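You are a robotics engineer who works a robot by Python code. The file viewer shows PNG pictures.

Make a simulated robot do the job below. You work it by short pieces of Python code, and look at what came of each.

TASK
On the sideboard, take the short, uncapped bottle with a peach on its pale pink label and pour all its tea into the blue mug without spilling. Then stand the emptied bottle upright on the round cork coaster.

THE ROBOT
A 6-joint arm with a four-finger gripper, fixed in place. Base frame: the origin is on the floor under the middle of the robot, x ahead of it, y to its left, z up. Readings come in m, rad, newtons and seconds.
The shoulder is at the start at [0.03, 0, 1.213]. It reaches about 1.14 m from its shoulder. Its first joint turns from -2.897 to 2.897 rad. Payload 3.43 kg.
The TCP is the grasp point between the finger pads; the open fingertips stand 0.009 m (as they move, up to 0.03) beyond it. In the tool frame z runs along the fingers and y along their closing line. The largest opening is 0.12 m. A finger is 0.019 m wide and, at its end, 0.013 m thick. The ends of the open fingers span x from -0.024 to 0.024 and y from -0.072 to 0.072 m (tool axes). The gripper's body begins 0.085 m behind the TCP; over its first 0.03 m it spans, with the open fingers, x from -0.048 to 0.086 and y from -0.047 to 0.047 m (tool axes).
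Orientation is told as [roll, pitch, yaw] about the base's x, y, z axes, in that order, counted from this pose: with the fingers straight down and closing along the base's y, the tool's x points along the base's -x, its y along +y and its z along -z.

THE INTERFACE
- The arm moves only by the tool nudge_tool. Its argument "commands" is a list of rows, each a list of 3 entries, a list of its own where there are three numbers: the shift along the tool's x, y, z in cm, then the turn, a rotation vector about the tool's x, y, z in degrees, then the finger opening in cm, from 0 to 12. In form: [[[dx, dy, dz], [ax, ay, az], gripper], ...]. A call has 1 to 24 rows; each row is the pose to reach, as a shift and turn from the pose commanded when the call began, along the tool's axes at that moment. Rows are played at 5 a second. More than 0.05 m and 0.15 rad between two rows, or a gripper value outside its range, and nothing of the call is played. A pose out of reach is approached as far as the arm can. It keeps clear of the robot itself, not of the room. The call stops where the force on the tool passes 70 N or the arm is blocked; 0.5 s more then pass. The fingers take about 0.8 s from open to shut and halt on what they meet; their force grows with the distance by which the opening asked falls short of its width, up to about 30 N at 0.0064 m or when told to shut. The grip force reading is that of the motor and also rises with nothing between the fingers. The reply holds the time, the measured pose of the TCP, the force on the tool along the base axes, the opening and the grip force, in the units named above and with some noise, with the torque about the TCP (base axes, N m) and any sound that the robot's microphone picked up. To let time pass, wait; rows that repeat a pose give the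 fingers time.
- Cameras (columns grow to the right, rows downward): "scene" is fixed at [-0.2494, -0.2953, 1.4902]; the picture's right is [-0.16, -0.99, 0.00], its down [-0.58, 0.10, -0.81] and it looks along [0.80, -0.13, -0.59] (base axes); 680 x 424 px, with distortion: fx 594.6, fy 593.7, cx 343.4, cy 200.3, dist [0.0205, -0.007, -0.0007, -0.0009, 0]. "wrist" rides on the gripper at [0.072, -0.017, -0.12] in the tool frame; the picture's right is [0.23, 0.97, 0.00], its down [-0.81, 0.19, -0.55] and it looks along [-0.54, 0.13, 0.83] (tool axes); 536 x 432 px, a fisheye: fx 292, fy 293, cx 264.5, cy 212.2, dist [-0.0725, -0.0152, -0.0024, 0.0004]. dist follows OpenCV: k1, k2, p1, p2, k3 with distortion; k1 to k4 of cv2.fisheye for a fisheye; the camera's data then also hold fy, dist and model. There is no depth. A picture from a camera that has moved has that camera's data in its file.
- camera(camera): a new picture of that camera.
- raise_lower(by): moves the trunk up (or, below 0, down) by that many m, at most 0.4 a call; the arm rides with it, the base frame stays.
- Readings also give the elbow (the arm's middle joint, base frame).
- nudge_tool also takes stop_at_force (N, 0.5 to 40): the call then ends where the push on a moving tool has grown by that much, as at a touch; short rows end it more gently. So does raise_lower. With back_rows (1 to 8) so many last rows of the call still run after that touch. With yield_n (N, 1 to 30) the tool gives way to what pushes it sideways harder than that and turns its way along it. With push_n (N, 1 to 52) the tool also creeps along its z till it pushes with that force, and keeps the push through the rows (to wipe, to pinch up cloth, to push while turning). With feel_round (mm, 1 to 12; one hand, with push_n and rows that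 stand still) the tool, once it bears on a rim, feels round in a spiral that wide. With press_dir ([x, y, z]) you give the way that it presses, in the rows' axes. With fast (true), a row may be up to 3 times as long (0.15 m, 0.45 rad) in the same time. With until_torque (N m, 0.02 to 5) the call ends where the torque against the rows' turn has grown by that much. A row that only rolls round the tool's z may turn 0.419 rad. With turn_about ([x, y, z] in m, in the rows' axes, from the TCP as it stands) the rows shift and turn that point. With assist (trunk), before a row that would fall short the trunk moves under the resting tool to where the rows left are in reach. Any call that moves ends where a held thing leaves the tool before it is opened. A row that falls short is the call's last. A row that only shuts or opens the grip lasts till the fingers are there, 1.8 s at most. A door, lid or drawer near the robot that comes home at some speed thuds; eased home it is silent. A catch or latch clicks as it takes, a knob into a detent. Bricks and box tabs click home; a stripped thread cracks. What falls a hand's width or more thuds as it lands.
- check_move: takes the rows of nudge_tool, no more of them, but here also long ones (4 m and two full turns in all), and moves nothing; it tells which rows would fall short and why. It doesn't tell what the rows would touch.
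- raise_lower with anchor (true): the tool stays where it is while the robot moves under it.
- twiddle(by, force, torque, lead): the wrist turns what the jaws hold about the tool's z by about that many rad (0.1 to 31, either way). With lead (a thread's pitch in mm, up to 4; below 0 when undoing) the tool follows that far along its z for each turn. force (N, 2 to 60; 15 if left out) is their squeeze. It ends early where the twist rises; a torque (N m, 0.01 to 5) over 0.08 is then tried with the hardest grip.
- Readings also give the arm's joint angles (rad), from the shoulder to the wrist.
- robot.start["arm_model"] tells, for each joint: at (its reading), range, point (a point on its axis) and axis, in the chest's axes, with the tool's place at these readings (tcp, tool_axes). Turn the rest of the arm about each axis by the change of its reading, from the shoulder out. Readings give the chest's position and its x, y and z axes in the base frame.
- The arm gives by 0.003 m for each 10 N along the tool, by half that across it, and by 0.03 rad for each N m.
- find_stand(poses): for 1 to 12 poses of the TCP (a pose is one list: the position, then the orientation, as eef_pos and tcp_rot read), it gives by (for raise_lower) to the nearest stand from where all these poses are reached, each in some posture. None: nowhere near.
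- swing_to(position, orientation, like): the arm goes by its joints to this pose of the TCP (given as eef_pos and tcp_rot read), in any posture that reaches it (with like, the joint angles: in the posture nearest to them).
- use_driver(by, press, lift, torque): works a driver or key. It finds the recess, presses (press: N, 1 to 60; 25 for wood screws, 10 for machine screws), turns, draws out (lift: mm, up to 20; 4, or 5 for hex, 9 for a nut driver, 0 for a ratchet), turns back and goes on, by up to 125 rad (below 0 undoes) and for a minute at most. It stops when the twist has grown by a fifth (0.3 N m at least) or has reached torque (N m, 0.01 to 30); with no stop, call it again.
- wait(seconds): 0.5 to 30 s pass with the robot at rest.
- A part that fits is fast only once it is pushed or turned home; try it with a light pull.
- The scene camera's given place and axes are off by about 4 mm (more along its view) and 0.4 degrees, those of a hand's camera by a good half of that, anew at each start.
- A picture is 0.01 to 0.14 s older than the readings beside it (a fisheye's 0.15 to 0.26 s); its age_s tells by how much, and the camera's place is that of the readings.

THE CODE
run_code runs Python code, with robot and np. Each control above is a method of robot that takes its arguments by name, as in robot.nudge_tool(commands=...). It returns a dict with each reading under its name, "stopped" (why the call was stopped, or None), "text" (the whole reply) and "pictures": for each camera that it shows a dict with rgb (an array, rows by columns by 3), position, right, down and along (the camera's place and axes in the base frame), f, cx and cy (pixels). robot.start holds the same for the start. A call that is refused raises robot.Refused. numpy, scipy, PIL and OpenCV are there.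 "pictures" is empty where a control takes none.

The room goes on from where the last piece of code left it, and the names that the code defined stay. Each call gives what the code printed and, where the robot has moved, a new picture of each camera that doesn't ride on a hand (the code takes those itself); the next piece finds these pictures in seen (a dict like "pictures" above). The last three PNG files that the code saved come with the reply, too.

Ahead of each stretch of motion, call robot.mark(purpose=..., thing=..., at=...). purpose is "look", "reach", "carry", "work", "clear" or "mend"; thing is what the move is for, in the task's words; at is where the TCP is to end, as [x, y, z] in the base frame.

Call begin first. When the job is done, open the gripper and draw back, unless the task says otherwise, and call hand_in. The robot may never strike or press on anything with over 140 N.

Request:
begin()

```text
The code runs in /workdir/runs/start0.
clock: 0.0
eef_pos: [0.4384, -0.1799, 1.2158]
tcp_rot: [0.0, 0.002, 0.0]
force: [-0.4, -0.3, -0.3]
ft_torque: [0.01, 0.02, 0.0]
grip_width: 0.1195
grasp_force: 0.1
joint angles: [0.417, 0.002, 0.0, 2.026, 0.0, 1.571, -0.417]
elbow: [0.034, 0.001, 1.6295]
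trunk travel left (down, up): [-0.2, 0.34]
chest position: [0.0023, -0.0013, 1.2127]
chest axes: [[1.0, 0.0002, -0.0018], [-0.0002, 1.0, 0.0], [0.0018, 0.0, 1.0]]
at 0 s; pictures: scene
```

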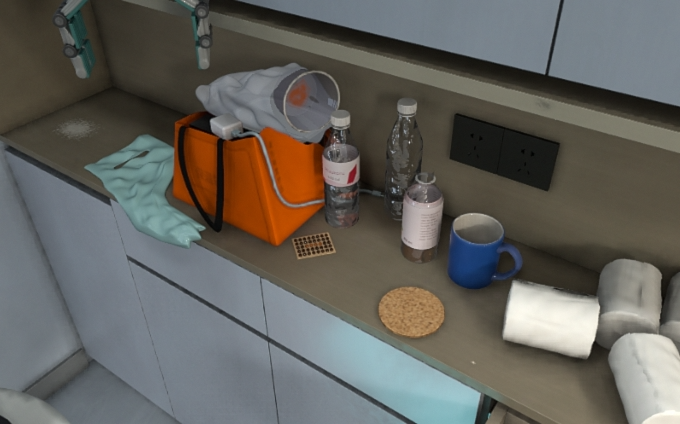

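```python
import numpy as np, cv2
from PIL import Image
print({k:v for k,v in robot.start.items() if k not in('pictures',)})
s=robot.camera(camera='scene'); w=robot.camera(camera='wrist')
S=s['pictures']['scene']; W=w['pictures']['wrist']
print({k:v for k,v in S.items() if k!='rgb'}); print({k:v for k,v in W.items() if k!='rgb'})
Image.fromarray(S['rgb']).resize((2040,1272),Image.LANCZOS).save('s.png')
Image.fromarray(S['rgb'][80:350,300:560]).resize((1300,1350),Image.BICUBIC).save('s2.png')
Image.fromarray(W['rgb']).resize((1072,864),Image.LANCZOS).save('w.png')
```

```text
{'stopped': None, 'text': 'clock: 0.0\neef_pos: [0.4384, -0.1799, 1.2158]\ntcp_rot: [0.0, 0.002, 0.0]\nforce: [-0.4, -0.3, -0.3]\nft_torque: [0.01, 0.02, 0.0]\ngrip_width: 0.1195\ngrasp_force: 0.1\njoint angles: [0.417, 0.002, 0.0, 2.026, 0.0, 1.571, -0.417]\nelbow: [0.034, 0.001, 1.6295]\ntrunk travel left (down, up): [-0.2, 0.34]\nchest position: [0.0023, -0.0013, 1.2127]\nchest axes: [[1.0, 0.0002, -0.0018], [-0.0002, 1.0, 0.0], [0.0018, 0.0, 1.0]]', 'clock': 0.0, 'eef_pos': [0.4384, -0.1799, 1.2158], 'tcp_rot': [0.0, 0.002, 0.0], 'force': [-0.4, -0.3, -0.3], 'ft_torque': [0.01, 0.02, 0.0], 'grip_width': 0.1195, 'grasp_force': 0.1, 'joint angles': [0.417, 0.002, 0.0, 2.026, 0.0, 1.571, -0.417], 'elbow': [0.034, 0.001, 1.6295], 'trunk travel left (down, up)': [-0.2, 0.34], 'chest position': [0.0023, -0.0013, 1.2127], 'chest axes': [[1.0, 0.0002, -0.0018], [-0.0002, 1.0, 0.0], [0.0018, 0.0, 1.0]], 'arm_model': {'at': [0.41678, 0.00192, 0.0, 2.02668, 0.00017, 1.5701, -0.41696], 'range': [[-2.86234, 2.86234], [-0.90757, 1.46608], [0.0, 0.0], [0.48869, 2.9147], [-2.86234, 2.86234], [-2.00713, 2.00713], [-3.00197, 3.00197]], 'point': [[0.0282, 0.0, -0.1742], [0.0279, 0.0001, 0.0008], [0.0279, 0.0, 0.1256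], [0.0279, -0.0002, 0.4168], [0.3434, -0.1398, 0.2483], [0.4349, -0.1803, 0.2484], [0.435, -0.1803, 0.1834]], 'axis': [[0.0018, 0.0, -1.0], [0.0, 0.0, 0.0], [0.0, 0.0, 0.0], [0.0, 0.0, 0.0], [0.9144, -0.4048, 0.0016], [0.4048, 0.9144, 0.0009], [0.0025, -0.0001, -1.0]], 'slides': [False, False, False, False, False, False, False], 'tcp': [0.4355, -0.1803, 0.0054], 'tool_axes': [[-1.0, -0.0002, -0.0025], [-0.0002, 1.0, -0.0001], [0.0025, -0.0001, -1.0]]}}
{'position': array([-0.2494, -0.2953,  1.4902]), 'right': array([-0.1623, -0.9867,  0.    ]), 'down': array([-0.5816,  0.0956, -0.8078]), 'along': array([ 0.7971, -0.1311, -0.5894]), 'f': 594.6, 'cx': 343.4, 'cy': 200.3, 'fy': 593.7, 'dist': array([ 0.0205, -0.007 , -0.0007, -0.0009,  0.    ]), 'model': 'radial', 'age_s': 0.059}
{'position': array([ 0.3688, -0.199 ,  1.335 ]), 'right': array([-2.306e-01,  9.730e-01, -5.000e-04]), 'down': array([0.8114, 0.1926, 0.5519]), 'along': array([ 0.5371,  0.1269, -0.8339]), 'f': 292.0, 'cx': 264.5, 'cy': 212.2, 'fy': 293.0, 'dist': array([-0.0725, -0.0152, -0.0024,  0.0004]), 'model': 'fisheye', 'age_s': 0.229}
at 0 s; pictures: s2.png, w.png
```

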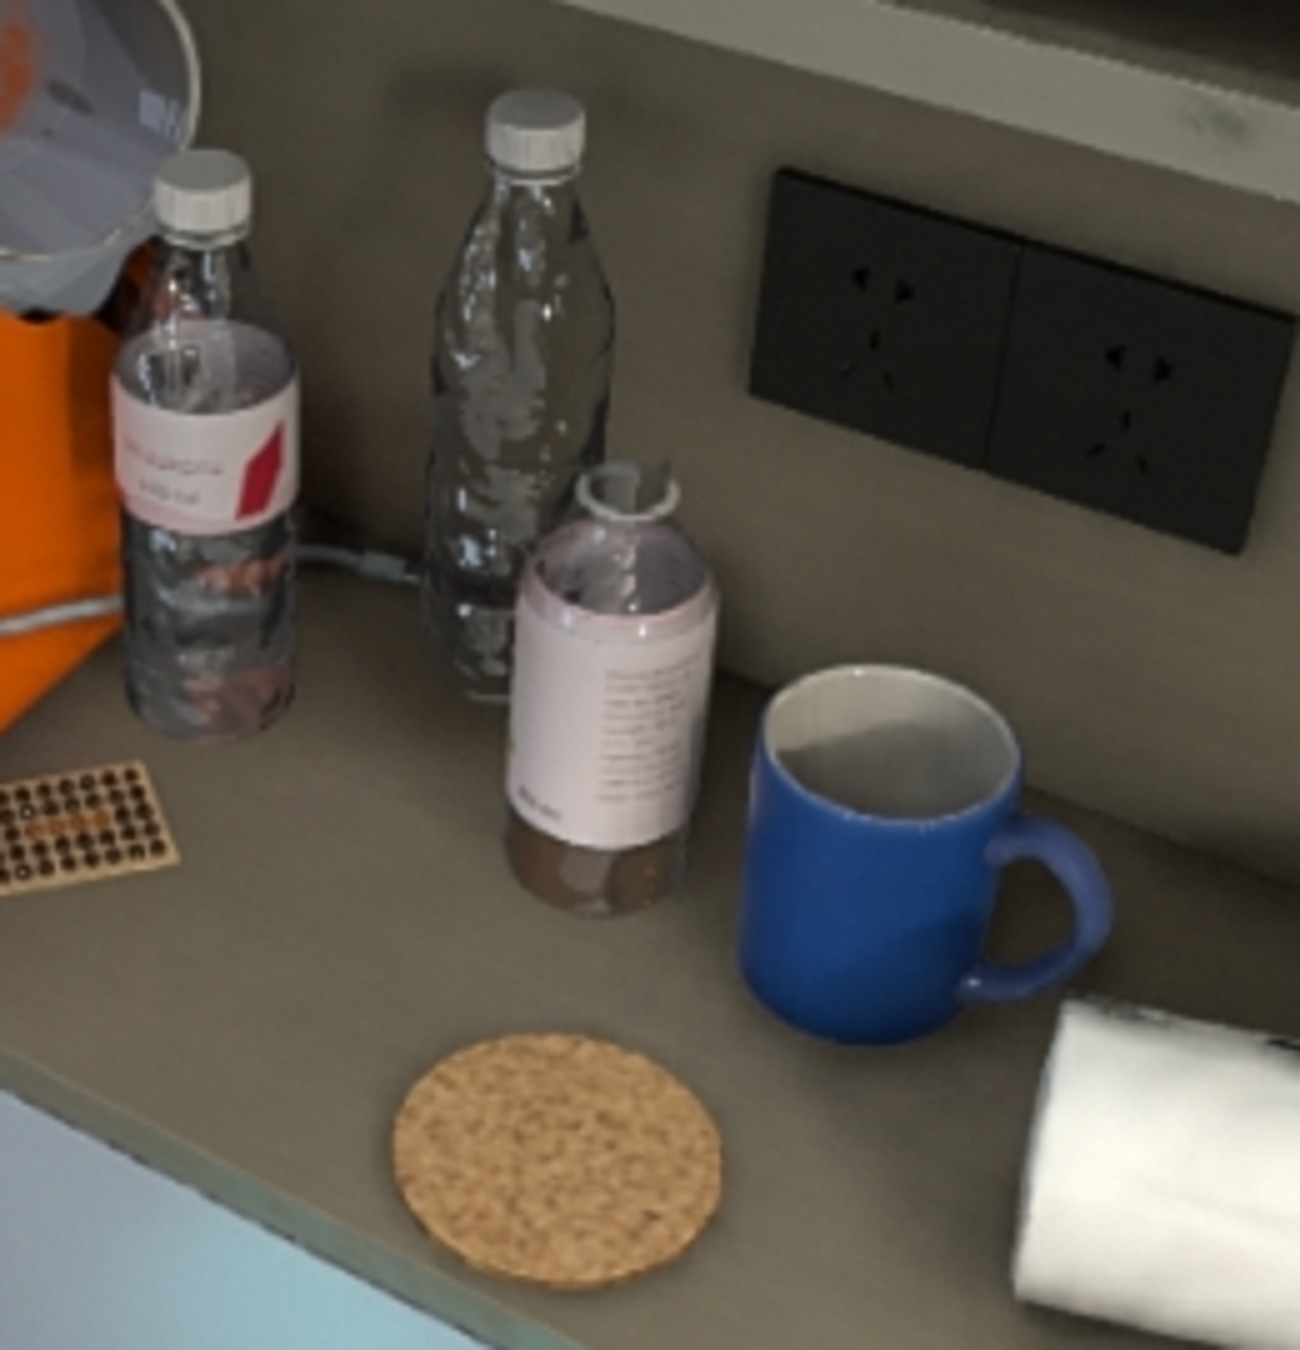

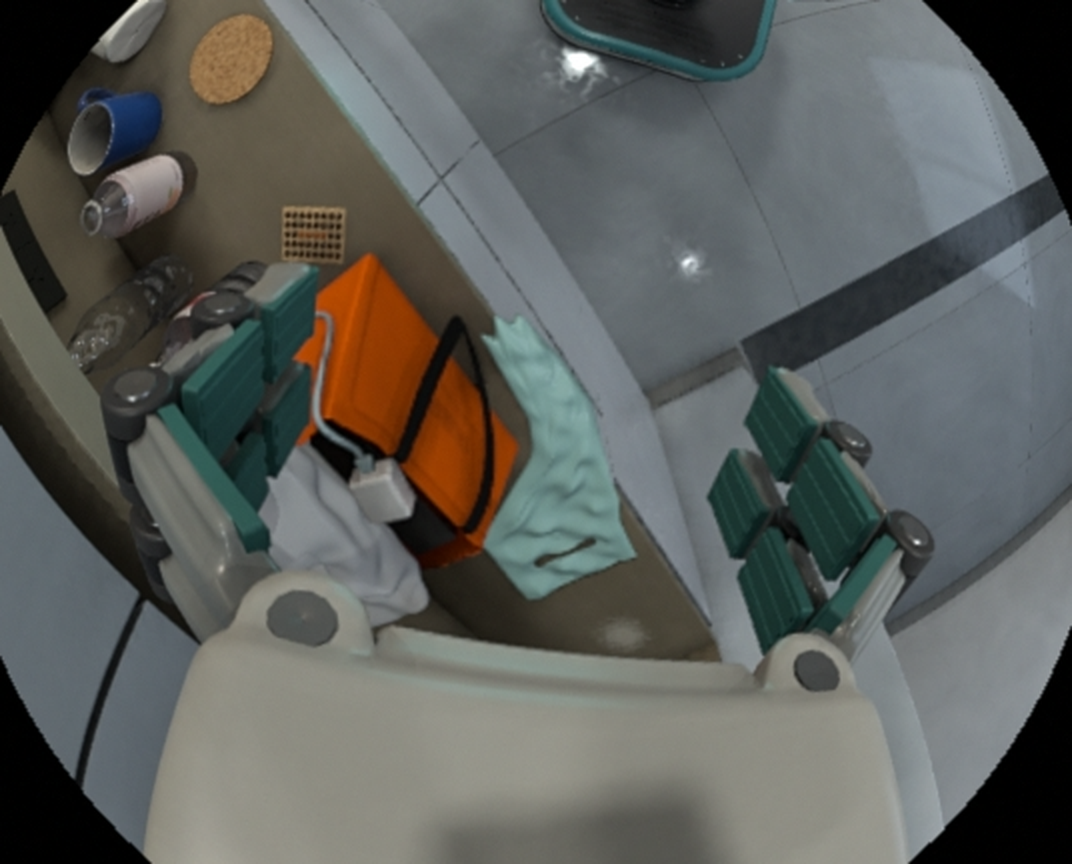

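```python
from scipy.spatial.transform import Rotation as Rot
from scipy.optimize import least_squares
def Kof(P): return np.array([[P['f'],0,P['cx']],[0,P['fy'],P['cy']],[0,0,1.]])
def Rof(P):
    R=np.array([P['right'],P['down'],P['along']]).T
    u,_,vt=np.linalg.svd(R); return u@vt
def ray(P,u,v):
    pt=np.array([[[u,v]]],float)
    if P['model']=='fisheye': n=cv2.fisheye.undistortPoints(pt,Kof(P),np.array(P['dist'],float))[0,0]
    else: n=cv2.undistortPoints(pt,Kof(P),np.array(P['dist'],float))[0,0]
    d=Rof(P)@np.array([n[0],n[1],1]); return np.array(P['position'],float),d/np.linalg.norm(d)
def proj(P,X):
    X=np.atleast_2d(np.array(X,float)); c=(X-np.array(P['position']))@Rof(P)
    if P['model']=='fisheye':
        r=np.hypot(c[:,0],c[:,1]); th=np.arctan2(r,c[:,2]); k=P['dist']
        td=th*(1+k[0]*th**2+k[1]*th**4+k[2]*th**6+k[3]*th**8)
        return np.c_[P['f']*td*c[:,0]/r+P['cx'],P['fy']*td*c[:,1]/r+P['cy']]
    return cv2.projectPoints(c,np.zeros(3),np.zeros(3),Kof(P),np.array(P['dist'],float))[0][:,0]
def tri(obs):
    A=np.zeros((3,3));b=np.zeros(3)
    rs=[ray(P,u,v) for P,u,v in obs]
    for o,d in rs:
        M=np.eye(3)-np.outer(d,d);A+=M;b+=M@o
    X=np.linalg.solve(A,b)
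    return X,[np.linalg.norm(np.cross(X-o,d)) for o,d in rs]
def onz(P,u,v,z):
    o,d=ray(P,u,v); return o+d*(z-o[2])/d[2]
def crop(img,x0,y0,x1,y1,k,name,pts=None,grid=True):
    a=cv2.resize(img[y0:y1,x0:x1],None,fx=k,fy=k,interpolation=cv2.INTER_CUBIC).copy()
    if grid:
        st=10 if k>=6 else 20
        for x in range((x0//st+1)*st,x1,st):
            X=int((x-x0+.5)*k); cv2.line(a,(X,0),(X,8),(255,255,0),1); cv2.putText(a,str(x),(X-12,20),0,.4,(255,255,0),1)
        for y in range((y0//st+1)*st,y1,st):
            Y=int((y-y0+.5)*k); cv2.line(a,(0,Y),(8,Y),(255,255,0),1); cv2.putText(a,str(y),(10,Y+4),0,.4,(255,255,0),1)
    if pts is not None:
        for p in pts: cv2.circle(a,(int((p[0]-x0+.5)*k),int((p[1]-y0+.5)*k)),1,(0,255,0),-1)
    Image.fromarray(a).save(name)
def avg(cam,n=8):
    ps=[robot.camera(camera=cam)['pictures'][cam] for i in range(n)]
    P=dict(ps[-1]); P['rgb']=np.mean([p['rgb'].astype(float) for p in ps],0).round().astype(np.uint8)
    for k in('position','right','down','along'): P[k]=np.mean([p[k] for p in ps],0)
    return P
S0=avg('scene');W0=avg('wrist')
crop(W0['rgb'],20,0,190,145,7,'w.png')
crop(S0['rgb'],280,160,530,345,6,'s.png')
print(tri([(S0,411.5,312),(W0,115.5,29.5)]))
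print(tri([(S0,314,245.5),(W0,156.5,117)]))
print(tri([(S0,478,229),(W0,45,69)]))
print(tri([(S0,425.5,177),(W0,46,108)]))
```

```text
(array([ 0.36051896, -0.50000545,  0.81307821]), [np.float64(0.0018443094645030742), np.float64(0.001844309464503089)])
(array([ 0.539074  , -0.37258577,  0.81533821]), [np.float64(0.0005625005604569459), np.float64(0.0005625005604569182)])
(array([ 0.42457161, -0.6159485 ,  0.90961183]), [np.float64(0.002339990543574623), np.float64(0.002339990543574462)])
(array([ 0.48805558, -0.54426605,  0.97177618]), [np.float64(0.003024318593661946), np.float64(0.0030243185936619887)])
at 0 s; pictures: w.png, s.png
```

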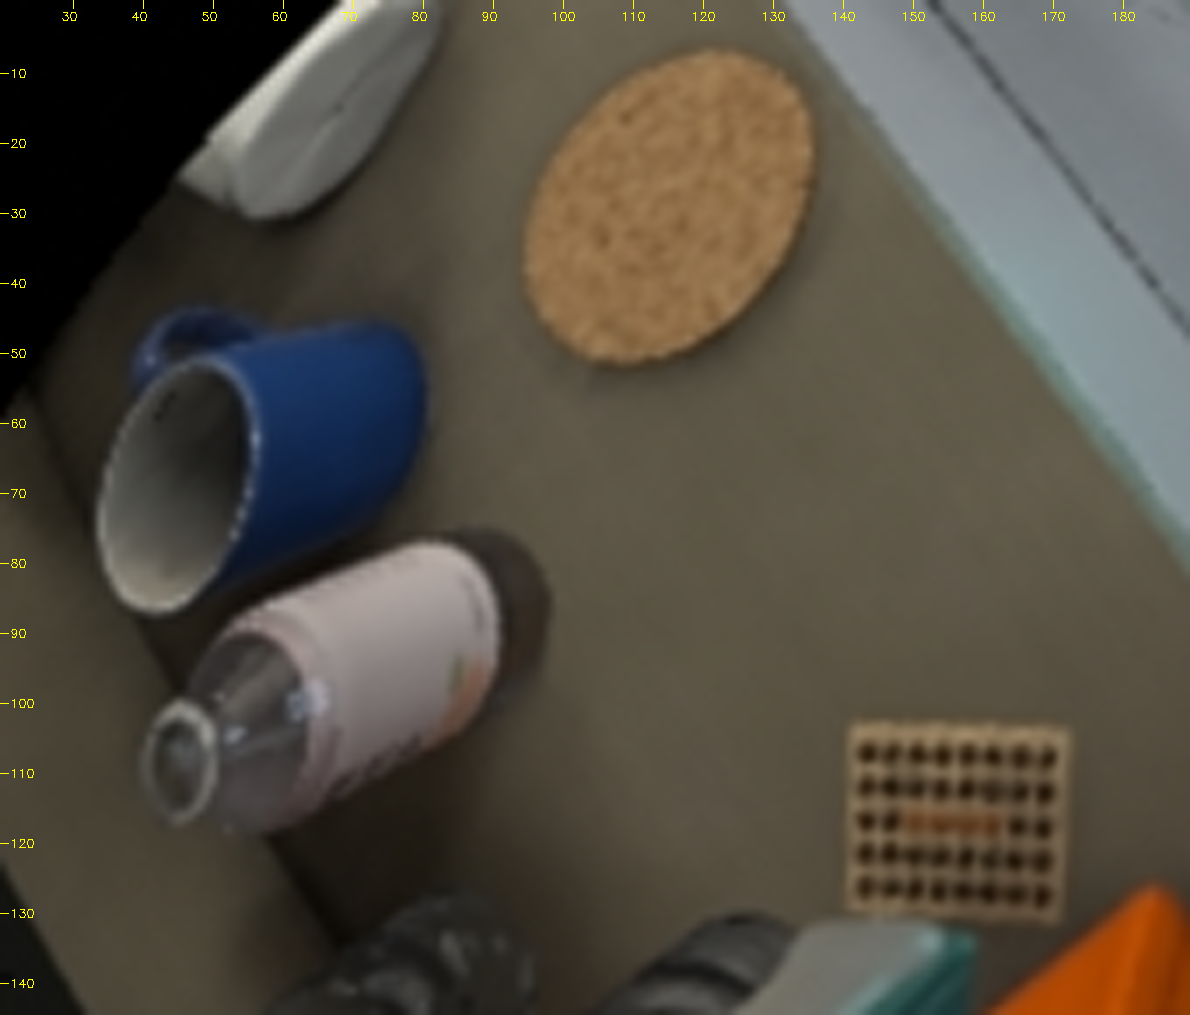

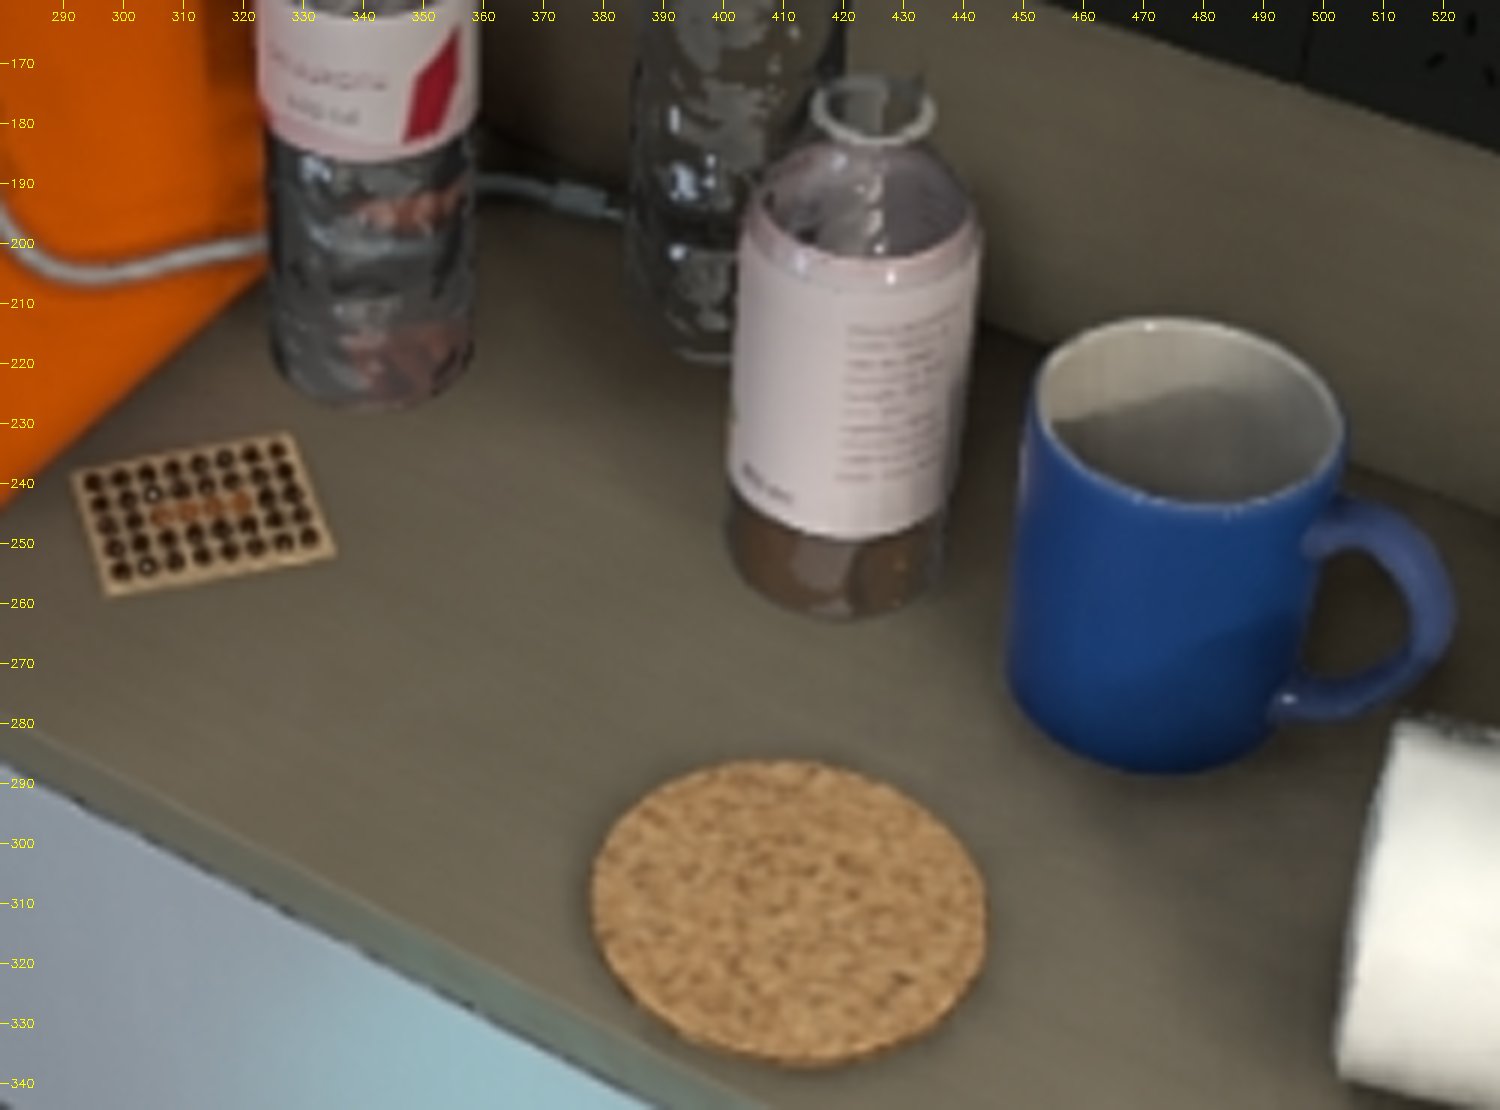

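```python
np.set_printoptions(precision=4,suppress=True)
zt=0.812
for n,p in dict(e1=(280,279.5),e2=(400,339),e3=(10,142),e4=(520,398),w1=(445,214),w2=(528,245),w3=(112,88),w4=(360,186),bb=(340,227),bb2=(398,220),tea=(419,262.5),mug=(474,288),roll1=(503,340),roll2=(586,358),bag=(277,246),bag2=(324,206),bag3=(173,195)).items(): print(n,onz(S0,*p,zt))
for n,p in dict(e1=(132,0),e2=(188,79),e3=(300,232),w1=(25,57),w2=(66,131)).items(): print(n,onz(W0,*p,zt))
print('capA',tri([(S0,407,102),(W0,36,176)]))
g=lambda a:(255*(a/255.)**0.6).astype(np.uint8)
crop(g(S0['rgb']),0,0,680,424,3,'s.png')
crop(g(W0['rgb']),0,0,270,330,4,'w.png')
crop(g(S0['rgb']),395,145,455,215,16,'s2.png')
```

```text
e1 [ 0.4674 -0.3082  0.812 ]
e2 [ 0.3136 -0.472   0.812 ]
e3 [1.0039 0.2474 0.812 ]
e4 [ 0.19   -0.6051  0.812 ]
w1 [ 0.5938 -0.6271  0.812 ]
w2 [ 0.4839 -0.7437  0.812 ]
w3 [1.2536 0.066  0.812 ]
w4 [ 0.7104 -0.4868  0.812 ]
bb [ 0.5872 -0.4266  0.812 ]
bb2 [ 0.5902 -0.5358  0.812 ]
tea [ 0.4706 -0.5434  0.812 ]
mug [ 0.3972 -0.6146  0.812 ]
roll1 [ 0.2875 -0.6201  0.812 ]
roll2 [ 0.2377 -0.7235  0.812 ]
bag [ 0.5525 -0.3095  0.812 ]
bag2 [ 0.6555 -0.4066  0.812 ]
bag3 [ 0.7391 -0.1204  0.812 ]
e1 [ 0.2932 -0.477   0.812 ]
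e2 [ 0.4565 -0.3212  0.812 ]
e3 [ 0.7393 -0.0288  0.812 ]
w1 [ 0.3874 -0.8206  0.812 ]
w2 [ 0.5943 -0.6134  0.812 ]
capA (array([ 0.5842, -0.5281,  1.0434]), [np.float64(0.014444104481116962), np.float64(0.014444104481116658)])
at 0 s; pictures: w.png, s2.png
```

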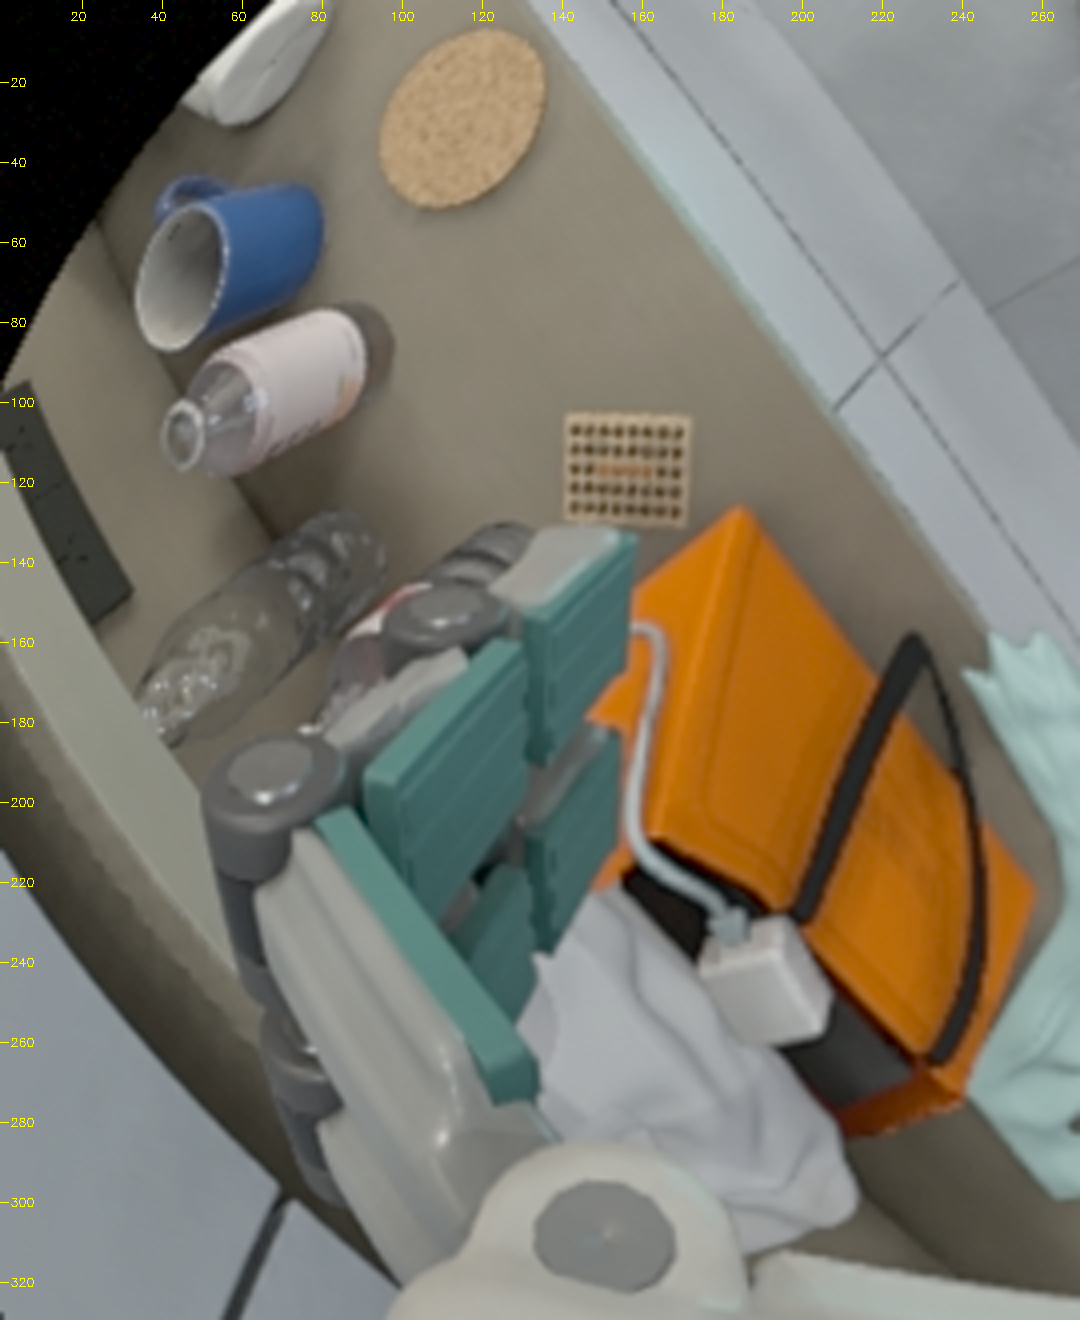

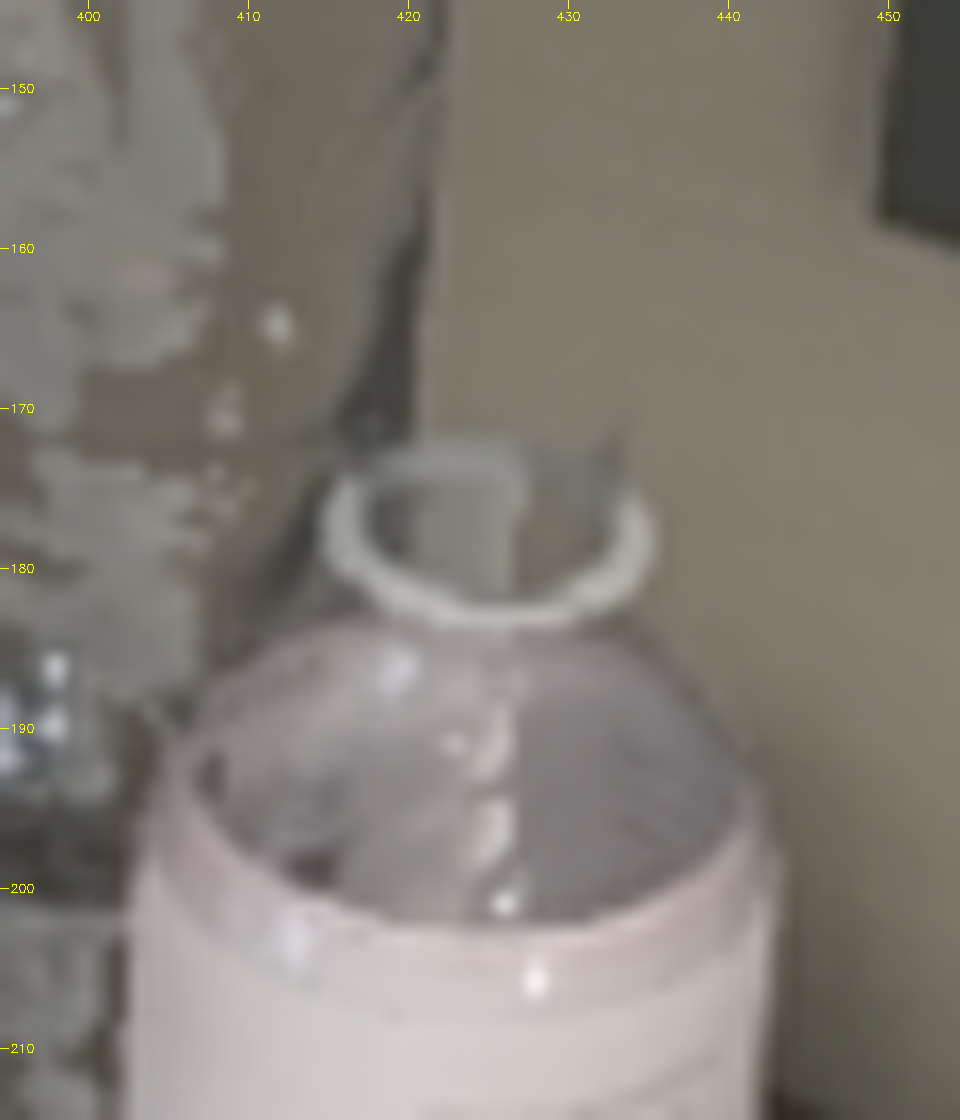

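```python
U=np.array([0.691,0.723,0]);U/=np.linalg.norm(U);N=np.array([U[1],-U[0],0]);Z=np.array([0,0,1.])
un=lambda X:np.array([X@U,X@N,X[2]])
xyz=lambda u,n,z:u*U+n*N+z*Z
def line_nz(obs):
    A=[];b=[]
    for P,u,v in obs:
        o,d=ray(P,u,v);o=un(o)[1:];d=un(d)[1:];d/=np.linalg.norm(d);nn=np.array([-d[1],d[0]]);A.append(nn);b.append(nn@o)
    x=np.linalg.lstsq(np.array(A),np.array(b),rcond=None)[0];return x,np.array(A)@x-b
crop(g(S0['rgb']),330,0,680,200,4,'s.png')
crop(g(S0['rgb']),40,0,240,100,7,'s2.png')
print('shelf low',line_nz([(S0,680,148),(S0,420,78),(W0,2,113),(W0,42,186)]))
print('shelf up',line_nz([(S0,680,124),(S0,480,76),(W0,2,162),(W0,58,240)]))
print('cab',line_nz([(S0,680,108),(S0,548,75),(W0,1,213),(W0,70,297)]))
print(tri([(S0,548,75),(W0,70,297)]))
print(robot.check_move(commands=[[[0,0,5],[0,20,0],12]]))
```

```text
shelf low (array([0.5242, 1.2377]), array([ 0.0002, -0.0002,  0.0007, -0.0007]))
shelf up (array([0.5089, 1.2639]), array([-0.0009,  0.0009, -0.    ,  0.    ]))
cab (array([0.5339, 1.2673]), array([ 0.0007, -0.0006,  0.0006, -0.0007]))
(array([ 2.5401, -1.7154,  0.0872]), [np.float64(0.1600725765033567), np.float64(0.16007257650335618)])
{'stopped': None, 'text': 'every row is in reach', 'every row is in reach': '', 'pictures': {}}
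at 0 s; pictures: scene, s.png, s2.png
```

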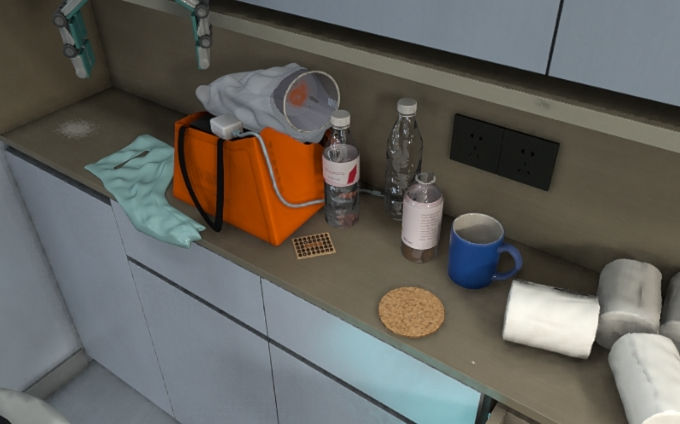

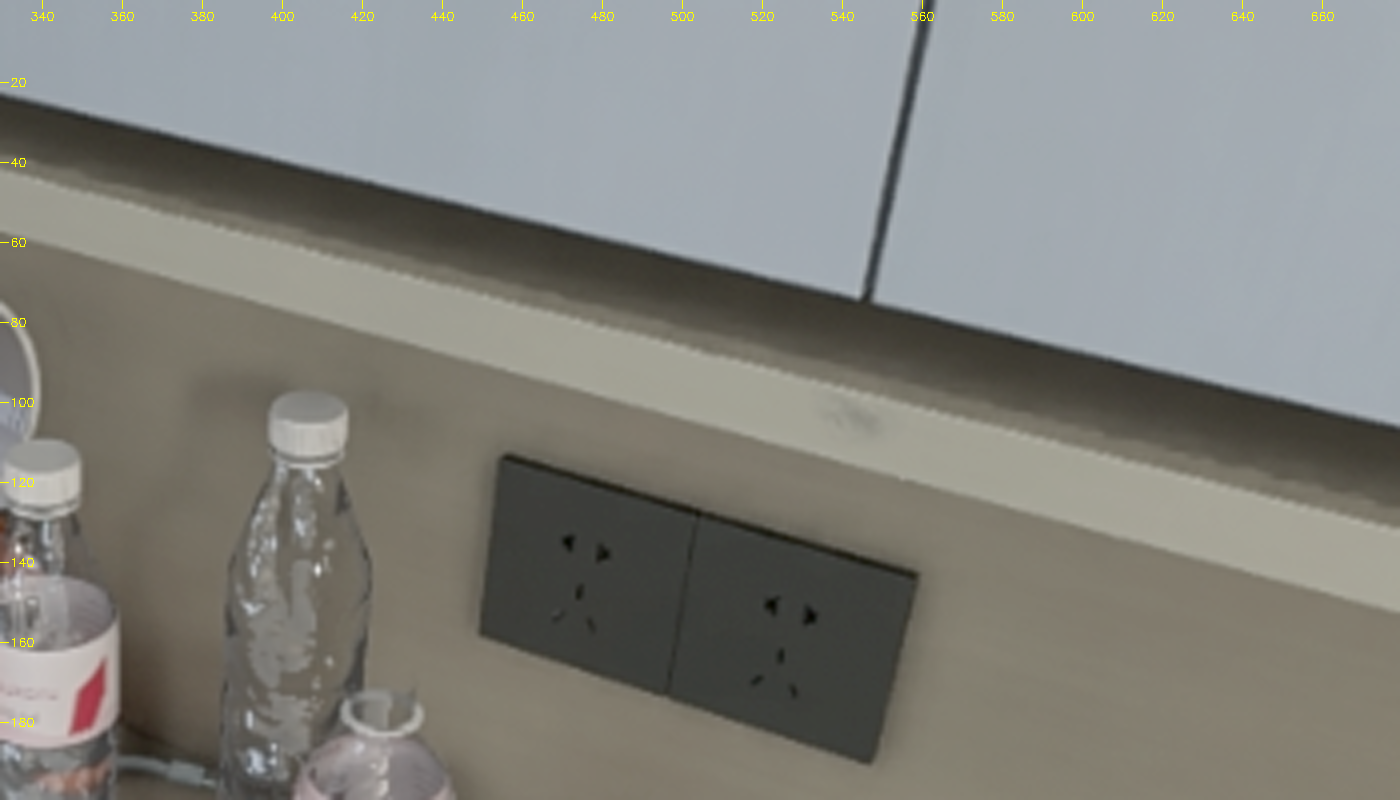

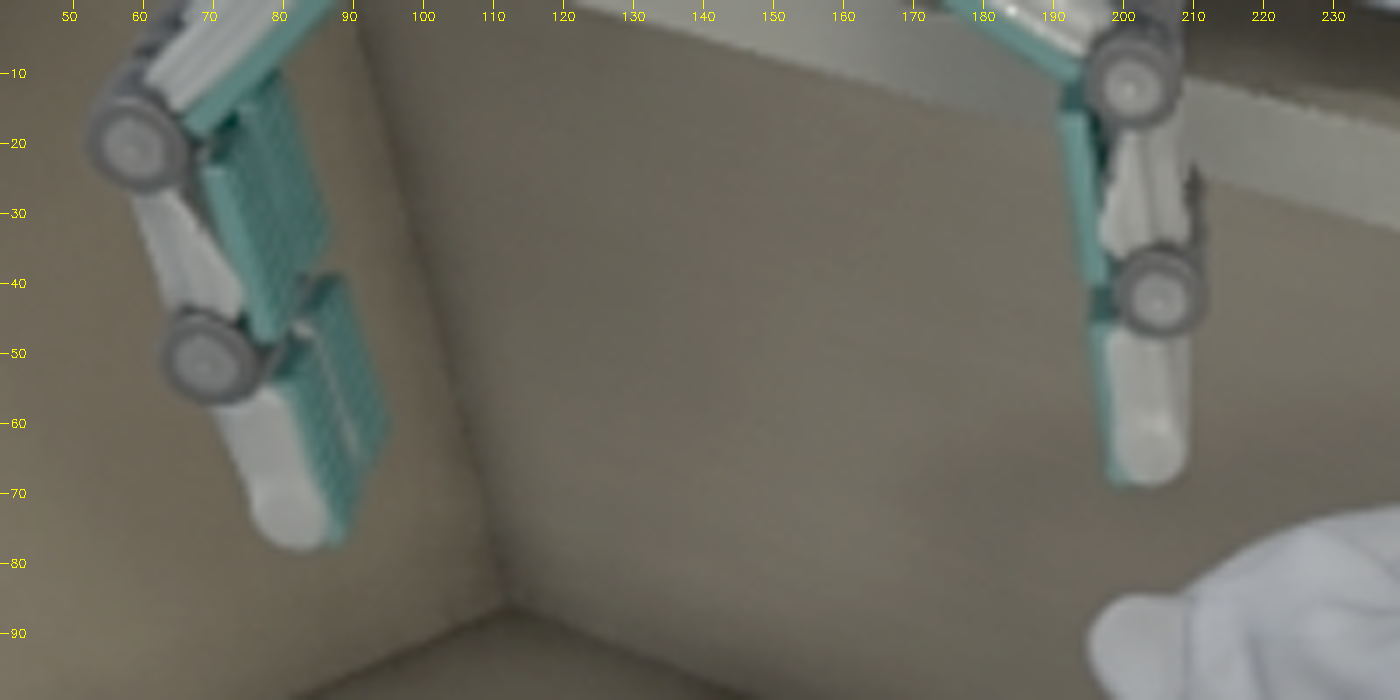

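```python
def circ(c,r,n=360):
    t=np.linspace(0,2*np.pi,n,endpoint=False);return np.c_[c[0]+r*np.cos(t),c[1]+r*np.sin(t),np.full(n,c[2])]
def curve_dist(pts,C):
    A=C;B=np.roll(C,-1,0);D=B-A;out=[]
    for p in pts:
        t=np.clip(((p-A)*D).sum(1)/((D*D).sum(1)+1e-12),0,1);E=p-(A+t[:,None]*D);d=np.hypot(*E.T);i=d.argmin()
        out.append(d[i]*np.sign(D[i,0]*E[i,1]-D[i,1]*E[i,0]))
    return np.array(out)
def fitc(obs,x0):
    f=lambda x:np.concatenate([curve_dist(np.array(p,float),proj(P,circ(x[:3],x[3]))) for P,p in obs])
    r=least_squares(f,x0,x_scale=0.001,diff_step=1e-4);return r.x,np.sqrt(np.mean(r.fun**2))
cs=lambda L:[(280+x/6-.5,160+y/6-.5) for x,y in L]
cw=lambda L:[(20+x/7-.5,y/7-.5) for x,y in L]
mug_s=cs([(1033,395),(1060,345),(1150,318),(1250,335),(1320,378),(1346,430),(1320,482),(1230,513),(1140,502),(1060,452)])
mug_w=cw([(205,357),(245,380),(260,440),(243,530),(205,590),(160,613),(115,590),(97,520),(115,440),(160,380)])
co_s=cs([(591,890),(640,805),(770,760),(900,792),(970,855),(987,920),(940,1015),(810,1062),(680,1025),(610,955)])
co_w=cw([(720,51),(790,80),(814,150),(785,255),(710,335),(625,362),(550,330),(524,255),(560,150),(640,75)])
ring_s=cs([(813,112),(835,135),(875,143),(915,135),(934,112),(920,88),(870,76),(828,88)])
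ring_w=cw([(183,701),(208,720),(217,760),(205,802),(178,823),(152,803),(143,765),(155,720)])
for n,a,b,x0 in(('mug',mug_s,mug_w,[.4246,-.616,.91,.04]),('co',co_s,co_w,[.36,-.5,.813,.05]),('ring',ring_s,ring_w,[.488,-.544,.97,.016])):
    x,e=fitc([(S0,a),(W0,b)],x0);print(n,x,un(x[:3]),e)
# label cylinder: tangent rays
def cylfit(obs,x0):
    def f(x):
        o=[]
        for P,L in obs:
            for p in L:
                c,d=ray(P,*p);d=d[:2]/np.linalg.norm(d[:2]);e=x[:2]-c[:2];o.append(abs(d[0]*e[1]-d[1]*e[0])-x[2])
        return o
    r=least_squares(f,x0);return r.x,r.fun
print(cylfit([(S0,cs([(738,280),(734,380),(729,480),(978,280),(966,380),(953,490)])),(W0,cw([(290,590),(400,548),(350,785),(440,735)]))],[.488,-.544,.03]))
print(cylfit([(S0,cs([(1026,450),(1015,560),(1007,660),(1335,480),(1298,660)])),(W0,cw([(250,342),(340,324),(230,578),(340,530)]))],[.4246,-.616,.04]))
# heights on the bottle's near face / axis
def h_at(P,p,c,r):
    o,d=ray(P,*p);e=np.array(c)-o[:2];dd=d[:2];a=dd@dd;b=dd@e;disc=b*b-a*(e@e-r*r);t=(b-np.sqrt(max(disc,0)))/a;return o[2]+t*d[2]
for n,p in dict(bottom=(419,262.5),lab_lo=(421,249),lab_cyl=(424,208),lab_hi=(424,202.5)).items(): print(n,h_at(S0,p,(.488,-.544),.031))
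print('tip',h_at(S0,(433.5,169),(.488,-.544),0))
```

```text
mug [ 0.4232 -0.6148  0.9139  0.0396] [-0.152   0.7307  0.9139] 0.737372292937055
co [ 0.3581 -0.4992  0.8212  0.0503] [-0.1134  0.6038  0.8212] 0.544768418674576
ring [ 0.4874 -0.5443  0.9729  0.0157] [-0.0567  0.7284  0.9729] 0.6354277827307802
(array([ 0.4874, -0.5458,  0.0312]), array([ 0.001 ,  0.0001, -0.0005,  0.0001,  0.0002,  0.0003, -0.0002,
       -0.0004, -0.0001, -0.0005]))
(array([ 0.4215, -0.6152,  0.0378]), array([ 0.0017,  0.0007, -0.0009,  0.0007,  0.0007, -0.0001, -0.0014,
        0.0002, -0.0016]))
bottom 0.8243627450368579
lab_lo 0.8539196566964992
lab_cyl 0.9376637045221514
lab_hi 0.9482277810376021
tip 0.9910406115224335
at 0 s; pictures: none, as the robot has not moved
```

```python
R0=np.diag([-1.,1,-1])
def Rrpy(r): return Rot.from_euler('xyz',r).as_matrix()@R0
def rpy(R): return Rot.from_matrix(R@R0.T).as_euler('xyz')
psiN=np.arctan2(N[1],N[0])
def Rg(beta,dyaw=0): return Rrpy([0,-np.radians(90-beta),psiN+np.radians(dyaw)])
cmd=[np.array(robot.start['eef_pos']),Rrpy(robot.start['tcp_rot'])]
def rows_of(path,base=None):
    p0,Rc=base or cmd;rows=[]
    for p,R,gw in path:
        rows.append([(Rc.T@(p-p0)*100).tolist(),np.degrees(Rot.from_matrix(Rc.T@R).as_rotvec()).tolist(),float(gw*100)])
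    return rows
def steps(path):
    ps=[cmd[0]]+[p for p,_,_ in path];Rs=[cmd[1]]+[R for _,R,_ in path]
    return max(np.linalg.norm(a-b) for a,b in zip(ps,ps[1:])),max(Rot.from_matrix(a.T@b).magnitude() for a,b in zip(Rs,Rs[1:]))
def go(path,**kw):
    global last
    r=robot.nudge_tool(commands=rows_of(path),**kw);last=r
    if r['stopped'] is None: cmd[0],cmd[1]=path[-1][0].copy(),path[-1][1].copy()
    else: cmd[0],cmd[1]=np.array(r['eef_pos']),Rrpy(r['tcp_rot'])
    print(r['text']);print('unz',un(np.array(r['eef_pos'])),'err',np.array(r['eef_pos'])-path[-1][0],np.degrees(Rot.from_matrix(Rrpy(r['tcp_rot'])@path[-1][1].T).as_rotvec()))
    return r
def ik(p,R,zs=1.2135):
    w=p-0.243*R[:,2];e=w[:2]-[0.03,-0.001];az=np.arctan2(e[1],e[0]);rad=np.hypot(*e)-0.1;dz=w[2]-zs
    d=np.hypot(rad,dz);a=np.arctan2(dz,rad)+np.arccos((.416**2+d*d-.384**2)/(2*.416*d))
    q4=np.pi-np.arccos((.416**2+.384**2-d*d)/(2*.416*.384))
    L=Rot.from_euler('z',-az).as_matrix()@R;t=L[:,2]
    q6=np.arccos(t[0]);q5=np.arctan2(t[1],-t[2])
    M=(Rot.from_euler('x',q5)*Rot.from_euler('y',q6-np.pi/2)).as_matrix()@R0;Q=M.T@L;q7=np.arctan2(Q[1,0],Q[0,0])
    el=np.array([.03+.416*np.cos(a)*np.cos(az),.416*np.cos(a)*np.sin(az),zs+.416*np.sin(a)])
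    return np.array([-az,np.pi/2-a,q4,q5,q6,q7]),un(el),un(w)
print(ik(*cmd))
B=np.array([0.4874,-0.5452,0.892]);Mg=np.array([0.4225,-0.615,0.913])
RG=Rg(25);PG=B-0.008*RG[:,2];PP=PG-0.10*RG[:,2]
print('pre',un(PP),ik(PP,RG));print('grasp',un(PG),ik(PG,RG))
sm=lambda s:s*s*(3-2*s)
w0=cmd[0]-0.243*cmd[1][:,2];w1=PP-0.243*RG[:,2]
path=[];n=18
for i in range(1,n+1):
    s=sm(i/n);sb=sm((i/n)**1.35)
    R=Rrpy([0,-np.radians(65)*sb,psiN*s]);wc=w0+(w1-w0)*s-N*0.02*np.sin(np.pi*s)
    path.append((wc+0.243*R[:,2],R,0.12+(0.075-0.12)*s))
for p,R,gw in path:
    pts=np.array([[x,y,z] for x,y,z in[(a*.024,b*(gw/2+.018),c) for a in(-1,1) for b in(-1,1) for c in(.03,-.04)]+[(a,b*.06,c) for a in(-.06,.1) for b in(-1,1) for c in(-.085,-.2)]])
    Wp=np.array([un(p+R@q) for q in pts]);hi=Wp[Wp[:,2]>1.17]
    print(un(p),'max n high',hi[:,1].max().round(3) if len(hi) else None,'max n',Wp[:,1].max().round(3),'minz',Wp[:,2].min().round(3),ik(p,R)[0].round(2),ik(p,R)[1])
print(steps(path));print(robot.check_move(commands=rows_of(path))['text'])
Ht=0.991-B[2]
def pourpose(th,lip,gam=0):
    Rz=Rot.from_euler('z',gam,degrees=True).as_matrix();T=Rz@Rot.from_rotvec(N*np.radians(th)).as_matrix()
    L=B+Z*Ht-U*0.012
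    return lip+T@(PG-L),T@RG
chk=[(PP,RG,.07),(PG,RG,.07)]
for th in(40,60,80,100,120,140,150):
    p,R=pourpose(th,Mg+Z*0.03+U*0.01,5);print(th,un(p),ik(p,R));chk.append((p,R,.06))
print(robot.check_move(commands=rows_of(chk))['text'])
```

```text
(array([ 0.4124,  0.0056,  2.0258, -0.0008,  1.5726, -0.4124]), array([0.0215, 0.0239, 1.6295]), array([0.1732, 0.4416, 1.4588]))
pre [-0.0574  0.6312  0.9376] (array([ 0.9594,  1.055 ,  2.2585,  0.3967,  0.476 , -0.4404]), array([-0.05  ,  0.3766,  1.4187]), array([-0.0574,  0.4109,  1.0403]))
grasp [-0.0574  0.7218  0.8954] (array([ 0.9229,  1.1536,  1.9748,  0.3294,  0.463 , -0.365 ]), array([-0.0399,  0.3972,  1.382 ]), array([-0.0574,  0.5016,  0.9981]))
[0.1714 0.441  1.2121] max n high 0.526 max n 0.526 minz 1.182 [ 0.42  0.01  2.04  0.    1.57 -0.41] [0.0217 0.0243 1.6295]
[0.1667 0.4399 1.2015] max n high 0.524 max n 0.524 minz 1.171 [ 0.43  0.01  2.06  0.    1.56 -0.4 ] [0.0221 0.0256 1.6295]
[0.1601 0.4394 1.1849] max n high 0.522 max n 0.522 minz 1.154 [ 0.44  0.02  2.11  0.01  1.55 -0.39] [0.023  0.0287 1.6294]
[0.1521 0.4402 1.1633] max n high 0.521 max n 0.521 minz 1.132 [ 0.47  0.03  2.16  0.02  1.52 -0.37] [0.0247 0.0348 1.6293]
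[0.143  0.4433 1.138 ] max n high 0.52 max n 0.52 minz 1.106 [ 0.5   0.06  2.22  0.03  1.48 -0.35] [0.0272 0.0454 1.6288]
[0.1327 0.4495 1.11  ] max n high 0.521 max n 0.521 minz 1.077 [ 0.53  0.1   2.28  0.05  1.43 -0.34] [0.0303 0.0623 1.6274]
[0.121  0.4595 1.0808] max n high 0.524 max n 0.524 minz 1.046 [ 0.57  0.16  2.33  0.07  1.37 -0.32] [0.0334 0.0872 1.6241]
[0.1075 0.4735 1.0519] max n high 0.498 max n 0.532 minz 1.016 [ 0.62  0.24  2.38  0.09  1.29 -0.31] [0.0353 0.1207 1.6173]
[0.092  0.4913 1.0245] max n high 0.495 max n 0.547 minz 0.988 [ 0.66  0.34  2.41  0.11  1.2  -0.3 ] [0.0345 0.1615 1.605 ]
[0.0743 0.5122 1.    ] max n high 0.493 max n 0.566 minz 0.962 [ 0.71  0.46  2.42  0.14  1.1  -0.3 ] [0.0298 0.2062 1.5862]
[0.0545 0.5349 0.9793] max n high 0.49 max n 0.586 minz 0.941 [ 0.76  0.58  2.42  0.17  1.   -0.31] [0.0208 0.25   1.5613]
[0.0331 0.5578 0.9629] max n high None max n 0.607 minz 0.925 [ 0.81  0.7   2.4   0.2   0.9  -0.31] [0.0084 0.2884 1.5325]
[0.0113 0.5791 0.9511] max n high None max n 0.626 minz 0.913 [ 0.85  0.8   2.38  0.24  0.79 -0.33] [-0.0056  0.3193  1.503 ]
[-0.0099  0.5976  0.9434] max n high None max n 0.641 minz 0.906 [ 0.89  0.89  2.34  0.27  0.69 -0.35] [-0.0195  0.3423  1.4755]
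[-0.0288  0.6122  0.9392] max n high None max n 0.654 minz 0.902 [ 0.92  0.96  2.31  0.31  0.61 -0.38] [-0.0318  0.3584  1.4521]
[-0.0439  0.6227  0.9376] max n high None max n 0.662 minz 0.891 [ 0.94  1.01  2.28  0.35  0.54 -0.4 ] [-0.0415  0.3688  1.4341]
[-0.0538  0.629   0.9375] max n high None max n 0.667 minz 0.885 [ 0.95  1.04  2.27  0.38  0.49 -0.43] [-0.0478  0.3747  1.4227]
[-0.0574  0.6312  0.9376] max n high None max n 0.668 minz 0.883 [ 0.96  1.06  2.26  0.4   0.48 -0.44] [-0.05    0.3766  1.4187]
(np.float64(0.03678371050696532), 0.12286371623977774)
would fall short: row 11, 12, 13, 14, 15, 16, 17, 18 (row 11: joint 3 at its end (1 is at the shoulder); short by 0.023 m and 0.087 rad; the last pose is in reach with the trunk moved by -0.2 m; with assist the robot looks for a place from which the rows are in reach)
40 [-0.0729  0.717   0.8775] (array([ 1.117 ,  1.2624,  1.8364,  1.098 ,  0.7908, -0.4785]), array([-0.1168,  0.3934,  1.3398]), array([-0.1579,  0.5033,  0.9561]))
60 [-0.0548  0.7154  0.9056] (array([ 1.1254,  1.2606,  1.8322,  1.2867,  0.854 , -0.2926]), array([-0.1198,  0.3921,  1.3405]), array([-0.1626,  0.5037,  0.9569]))
80 [-0.0474  0.7147  0.9382] (array([ 1.1337,  1.2631,  1.8252,  1.4763,  0.8909, -0.0989]), array([-0.123 ,  0.3912,  1.3395]), array([-0.1674,  0.5042,  0.956 ]))
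100 [-0.0516  0.7151  0.9714] (array([1.1409, 1.2694, 1.816 , 1.6648, 0.8981, 0.0998]), array([-0.1259,  0.3909,  1.337 ]), array([-0.1715,  0.5045,  0.9536]))
120 [-0.0668  0.7164  1.0012] (array([1.1462, 1.2788, 1.806 , 1.8499, 0.874 , 0.3002]), array([-0.1283,  0.3912,  1.3332]), array([-0.1746,  0.5048,  0.9499]))
140 [-0.0912  0.7186  1.024 ] (array([1.1489, 1.2902, 1.7962, 2.0298, 0.8193, 0.4984]), array([-0.1298,  0.392 ,  1.3287]), array([-0.1762,  0.5049,  0.9453]))
150 [-0.106   0.7199  1.0318] (array([1.1493, 1.2962, 1.7918, 2.1174, 0.7812, 0.5958]), array([-0.1302,  0.3926,  1.3263]), array([-0.1764,  0.505 ,  0.9429]))
would fall short: row 1, 2, 3, 4, 5, 6, 7, 8, 9 (row 1: joint 3 at its end (1 is at the shoulder); short by 0.138 m and 0.454 rad; the last pose is in reach with the trunk moved by -0.15 m; with assist the robot looks for a place from which the rows are in reach)
at 0 s; pictures: scene
```

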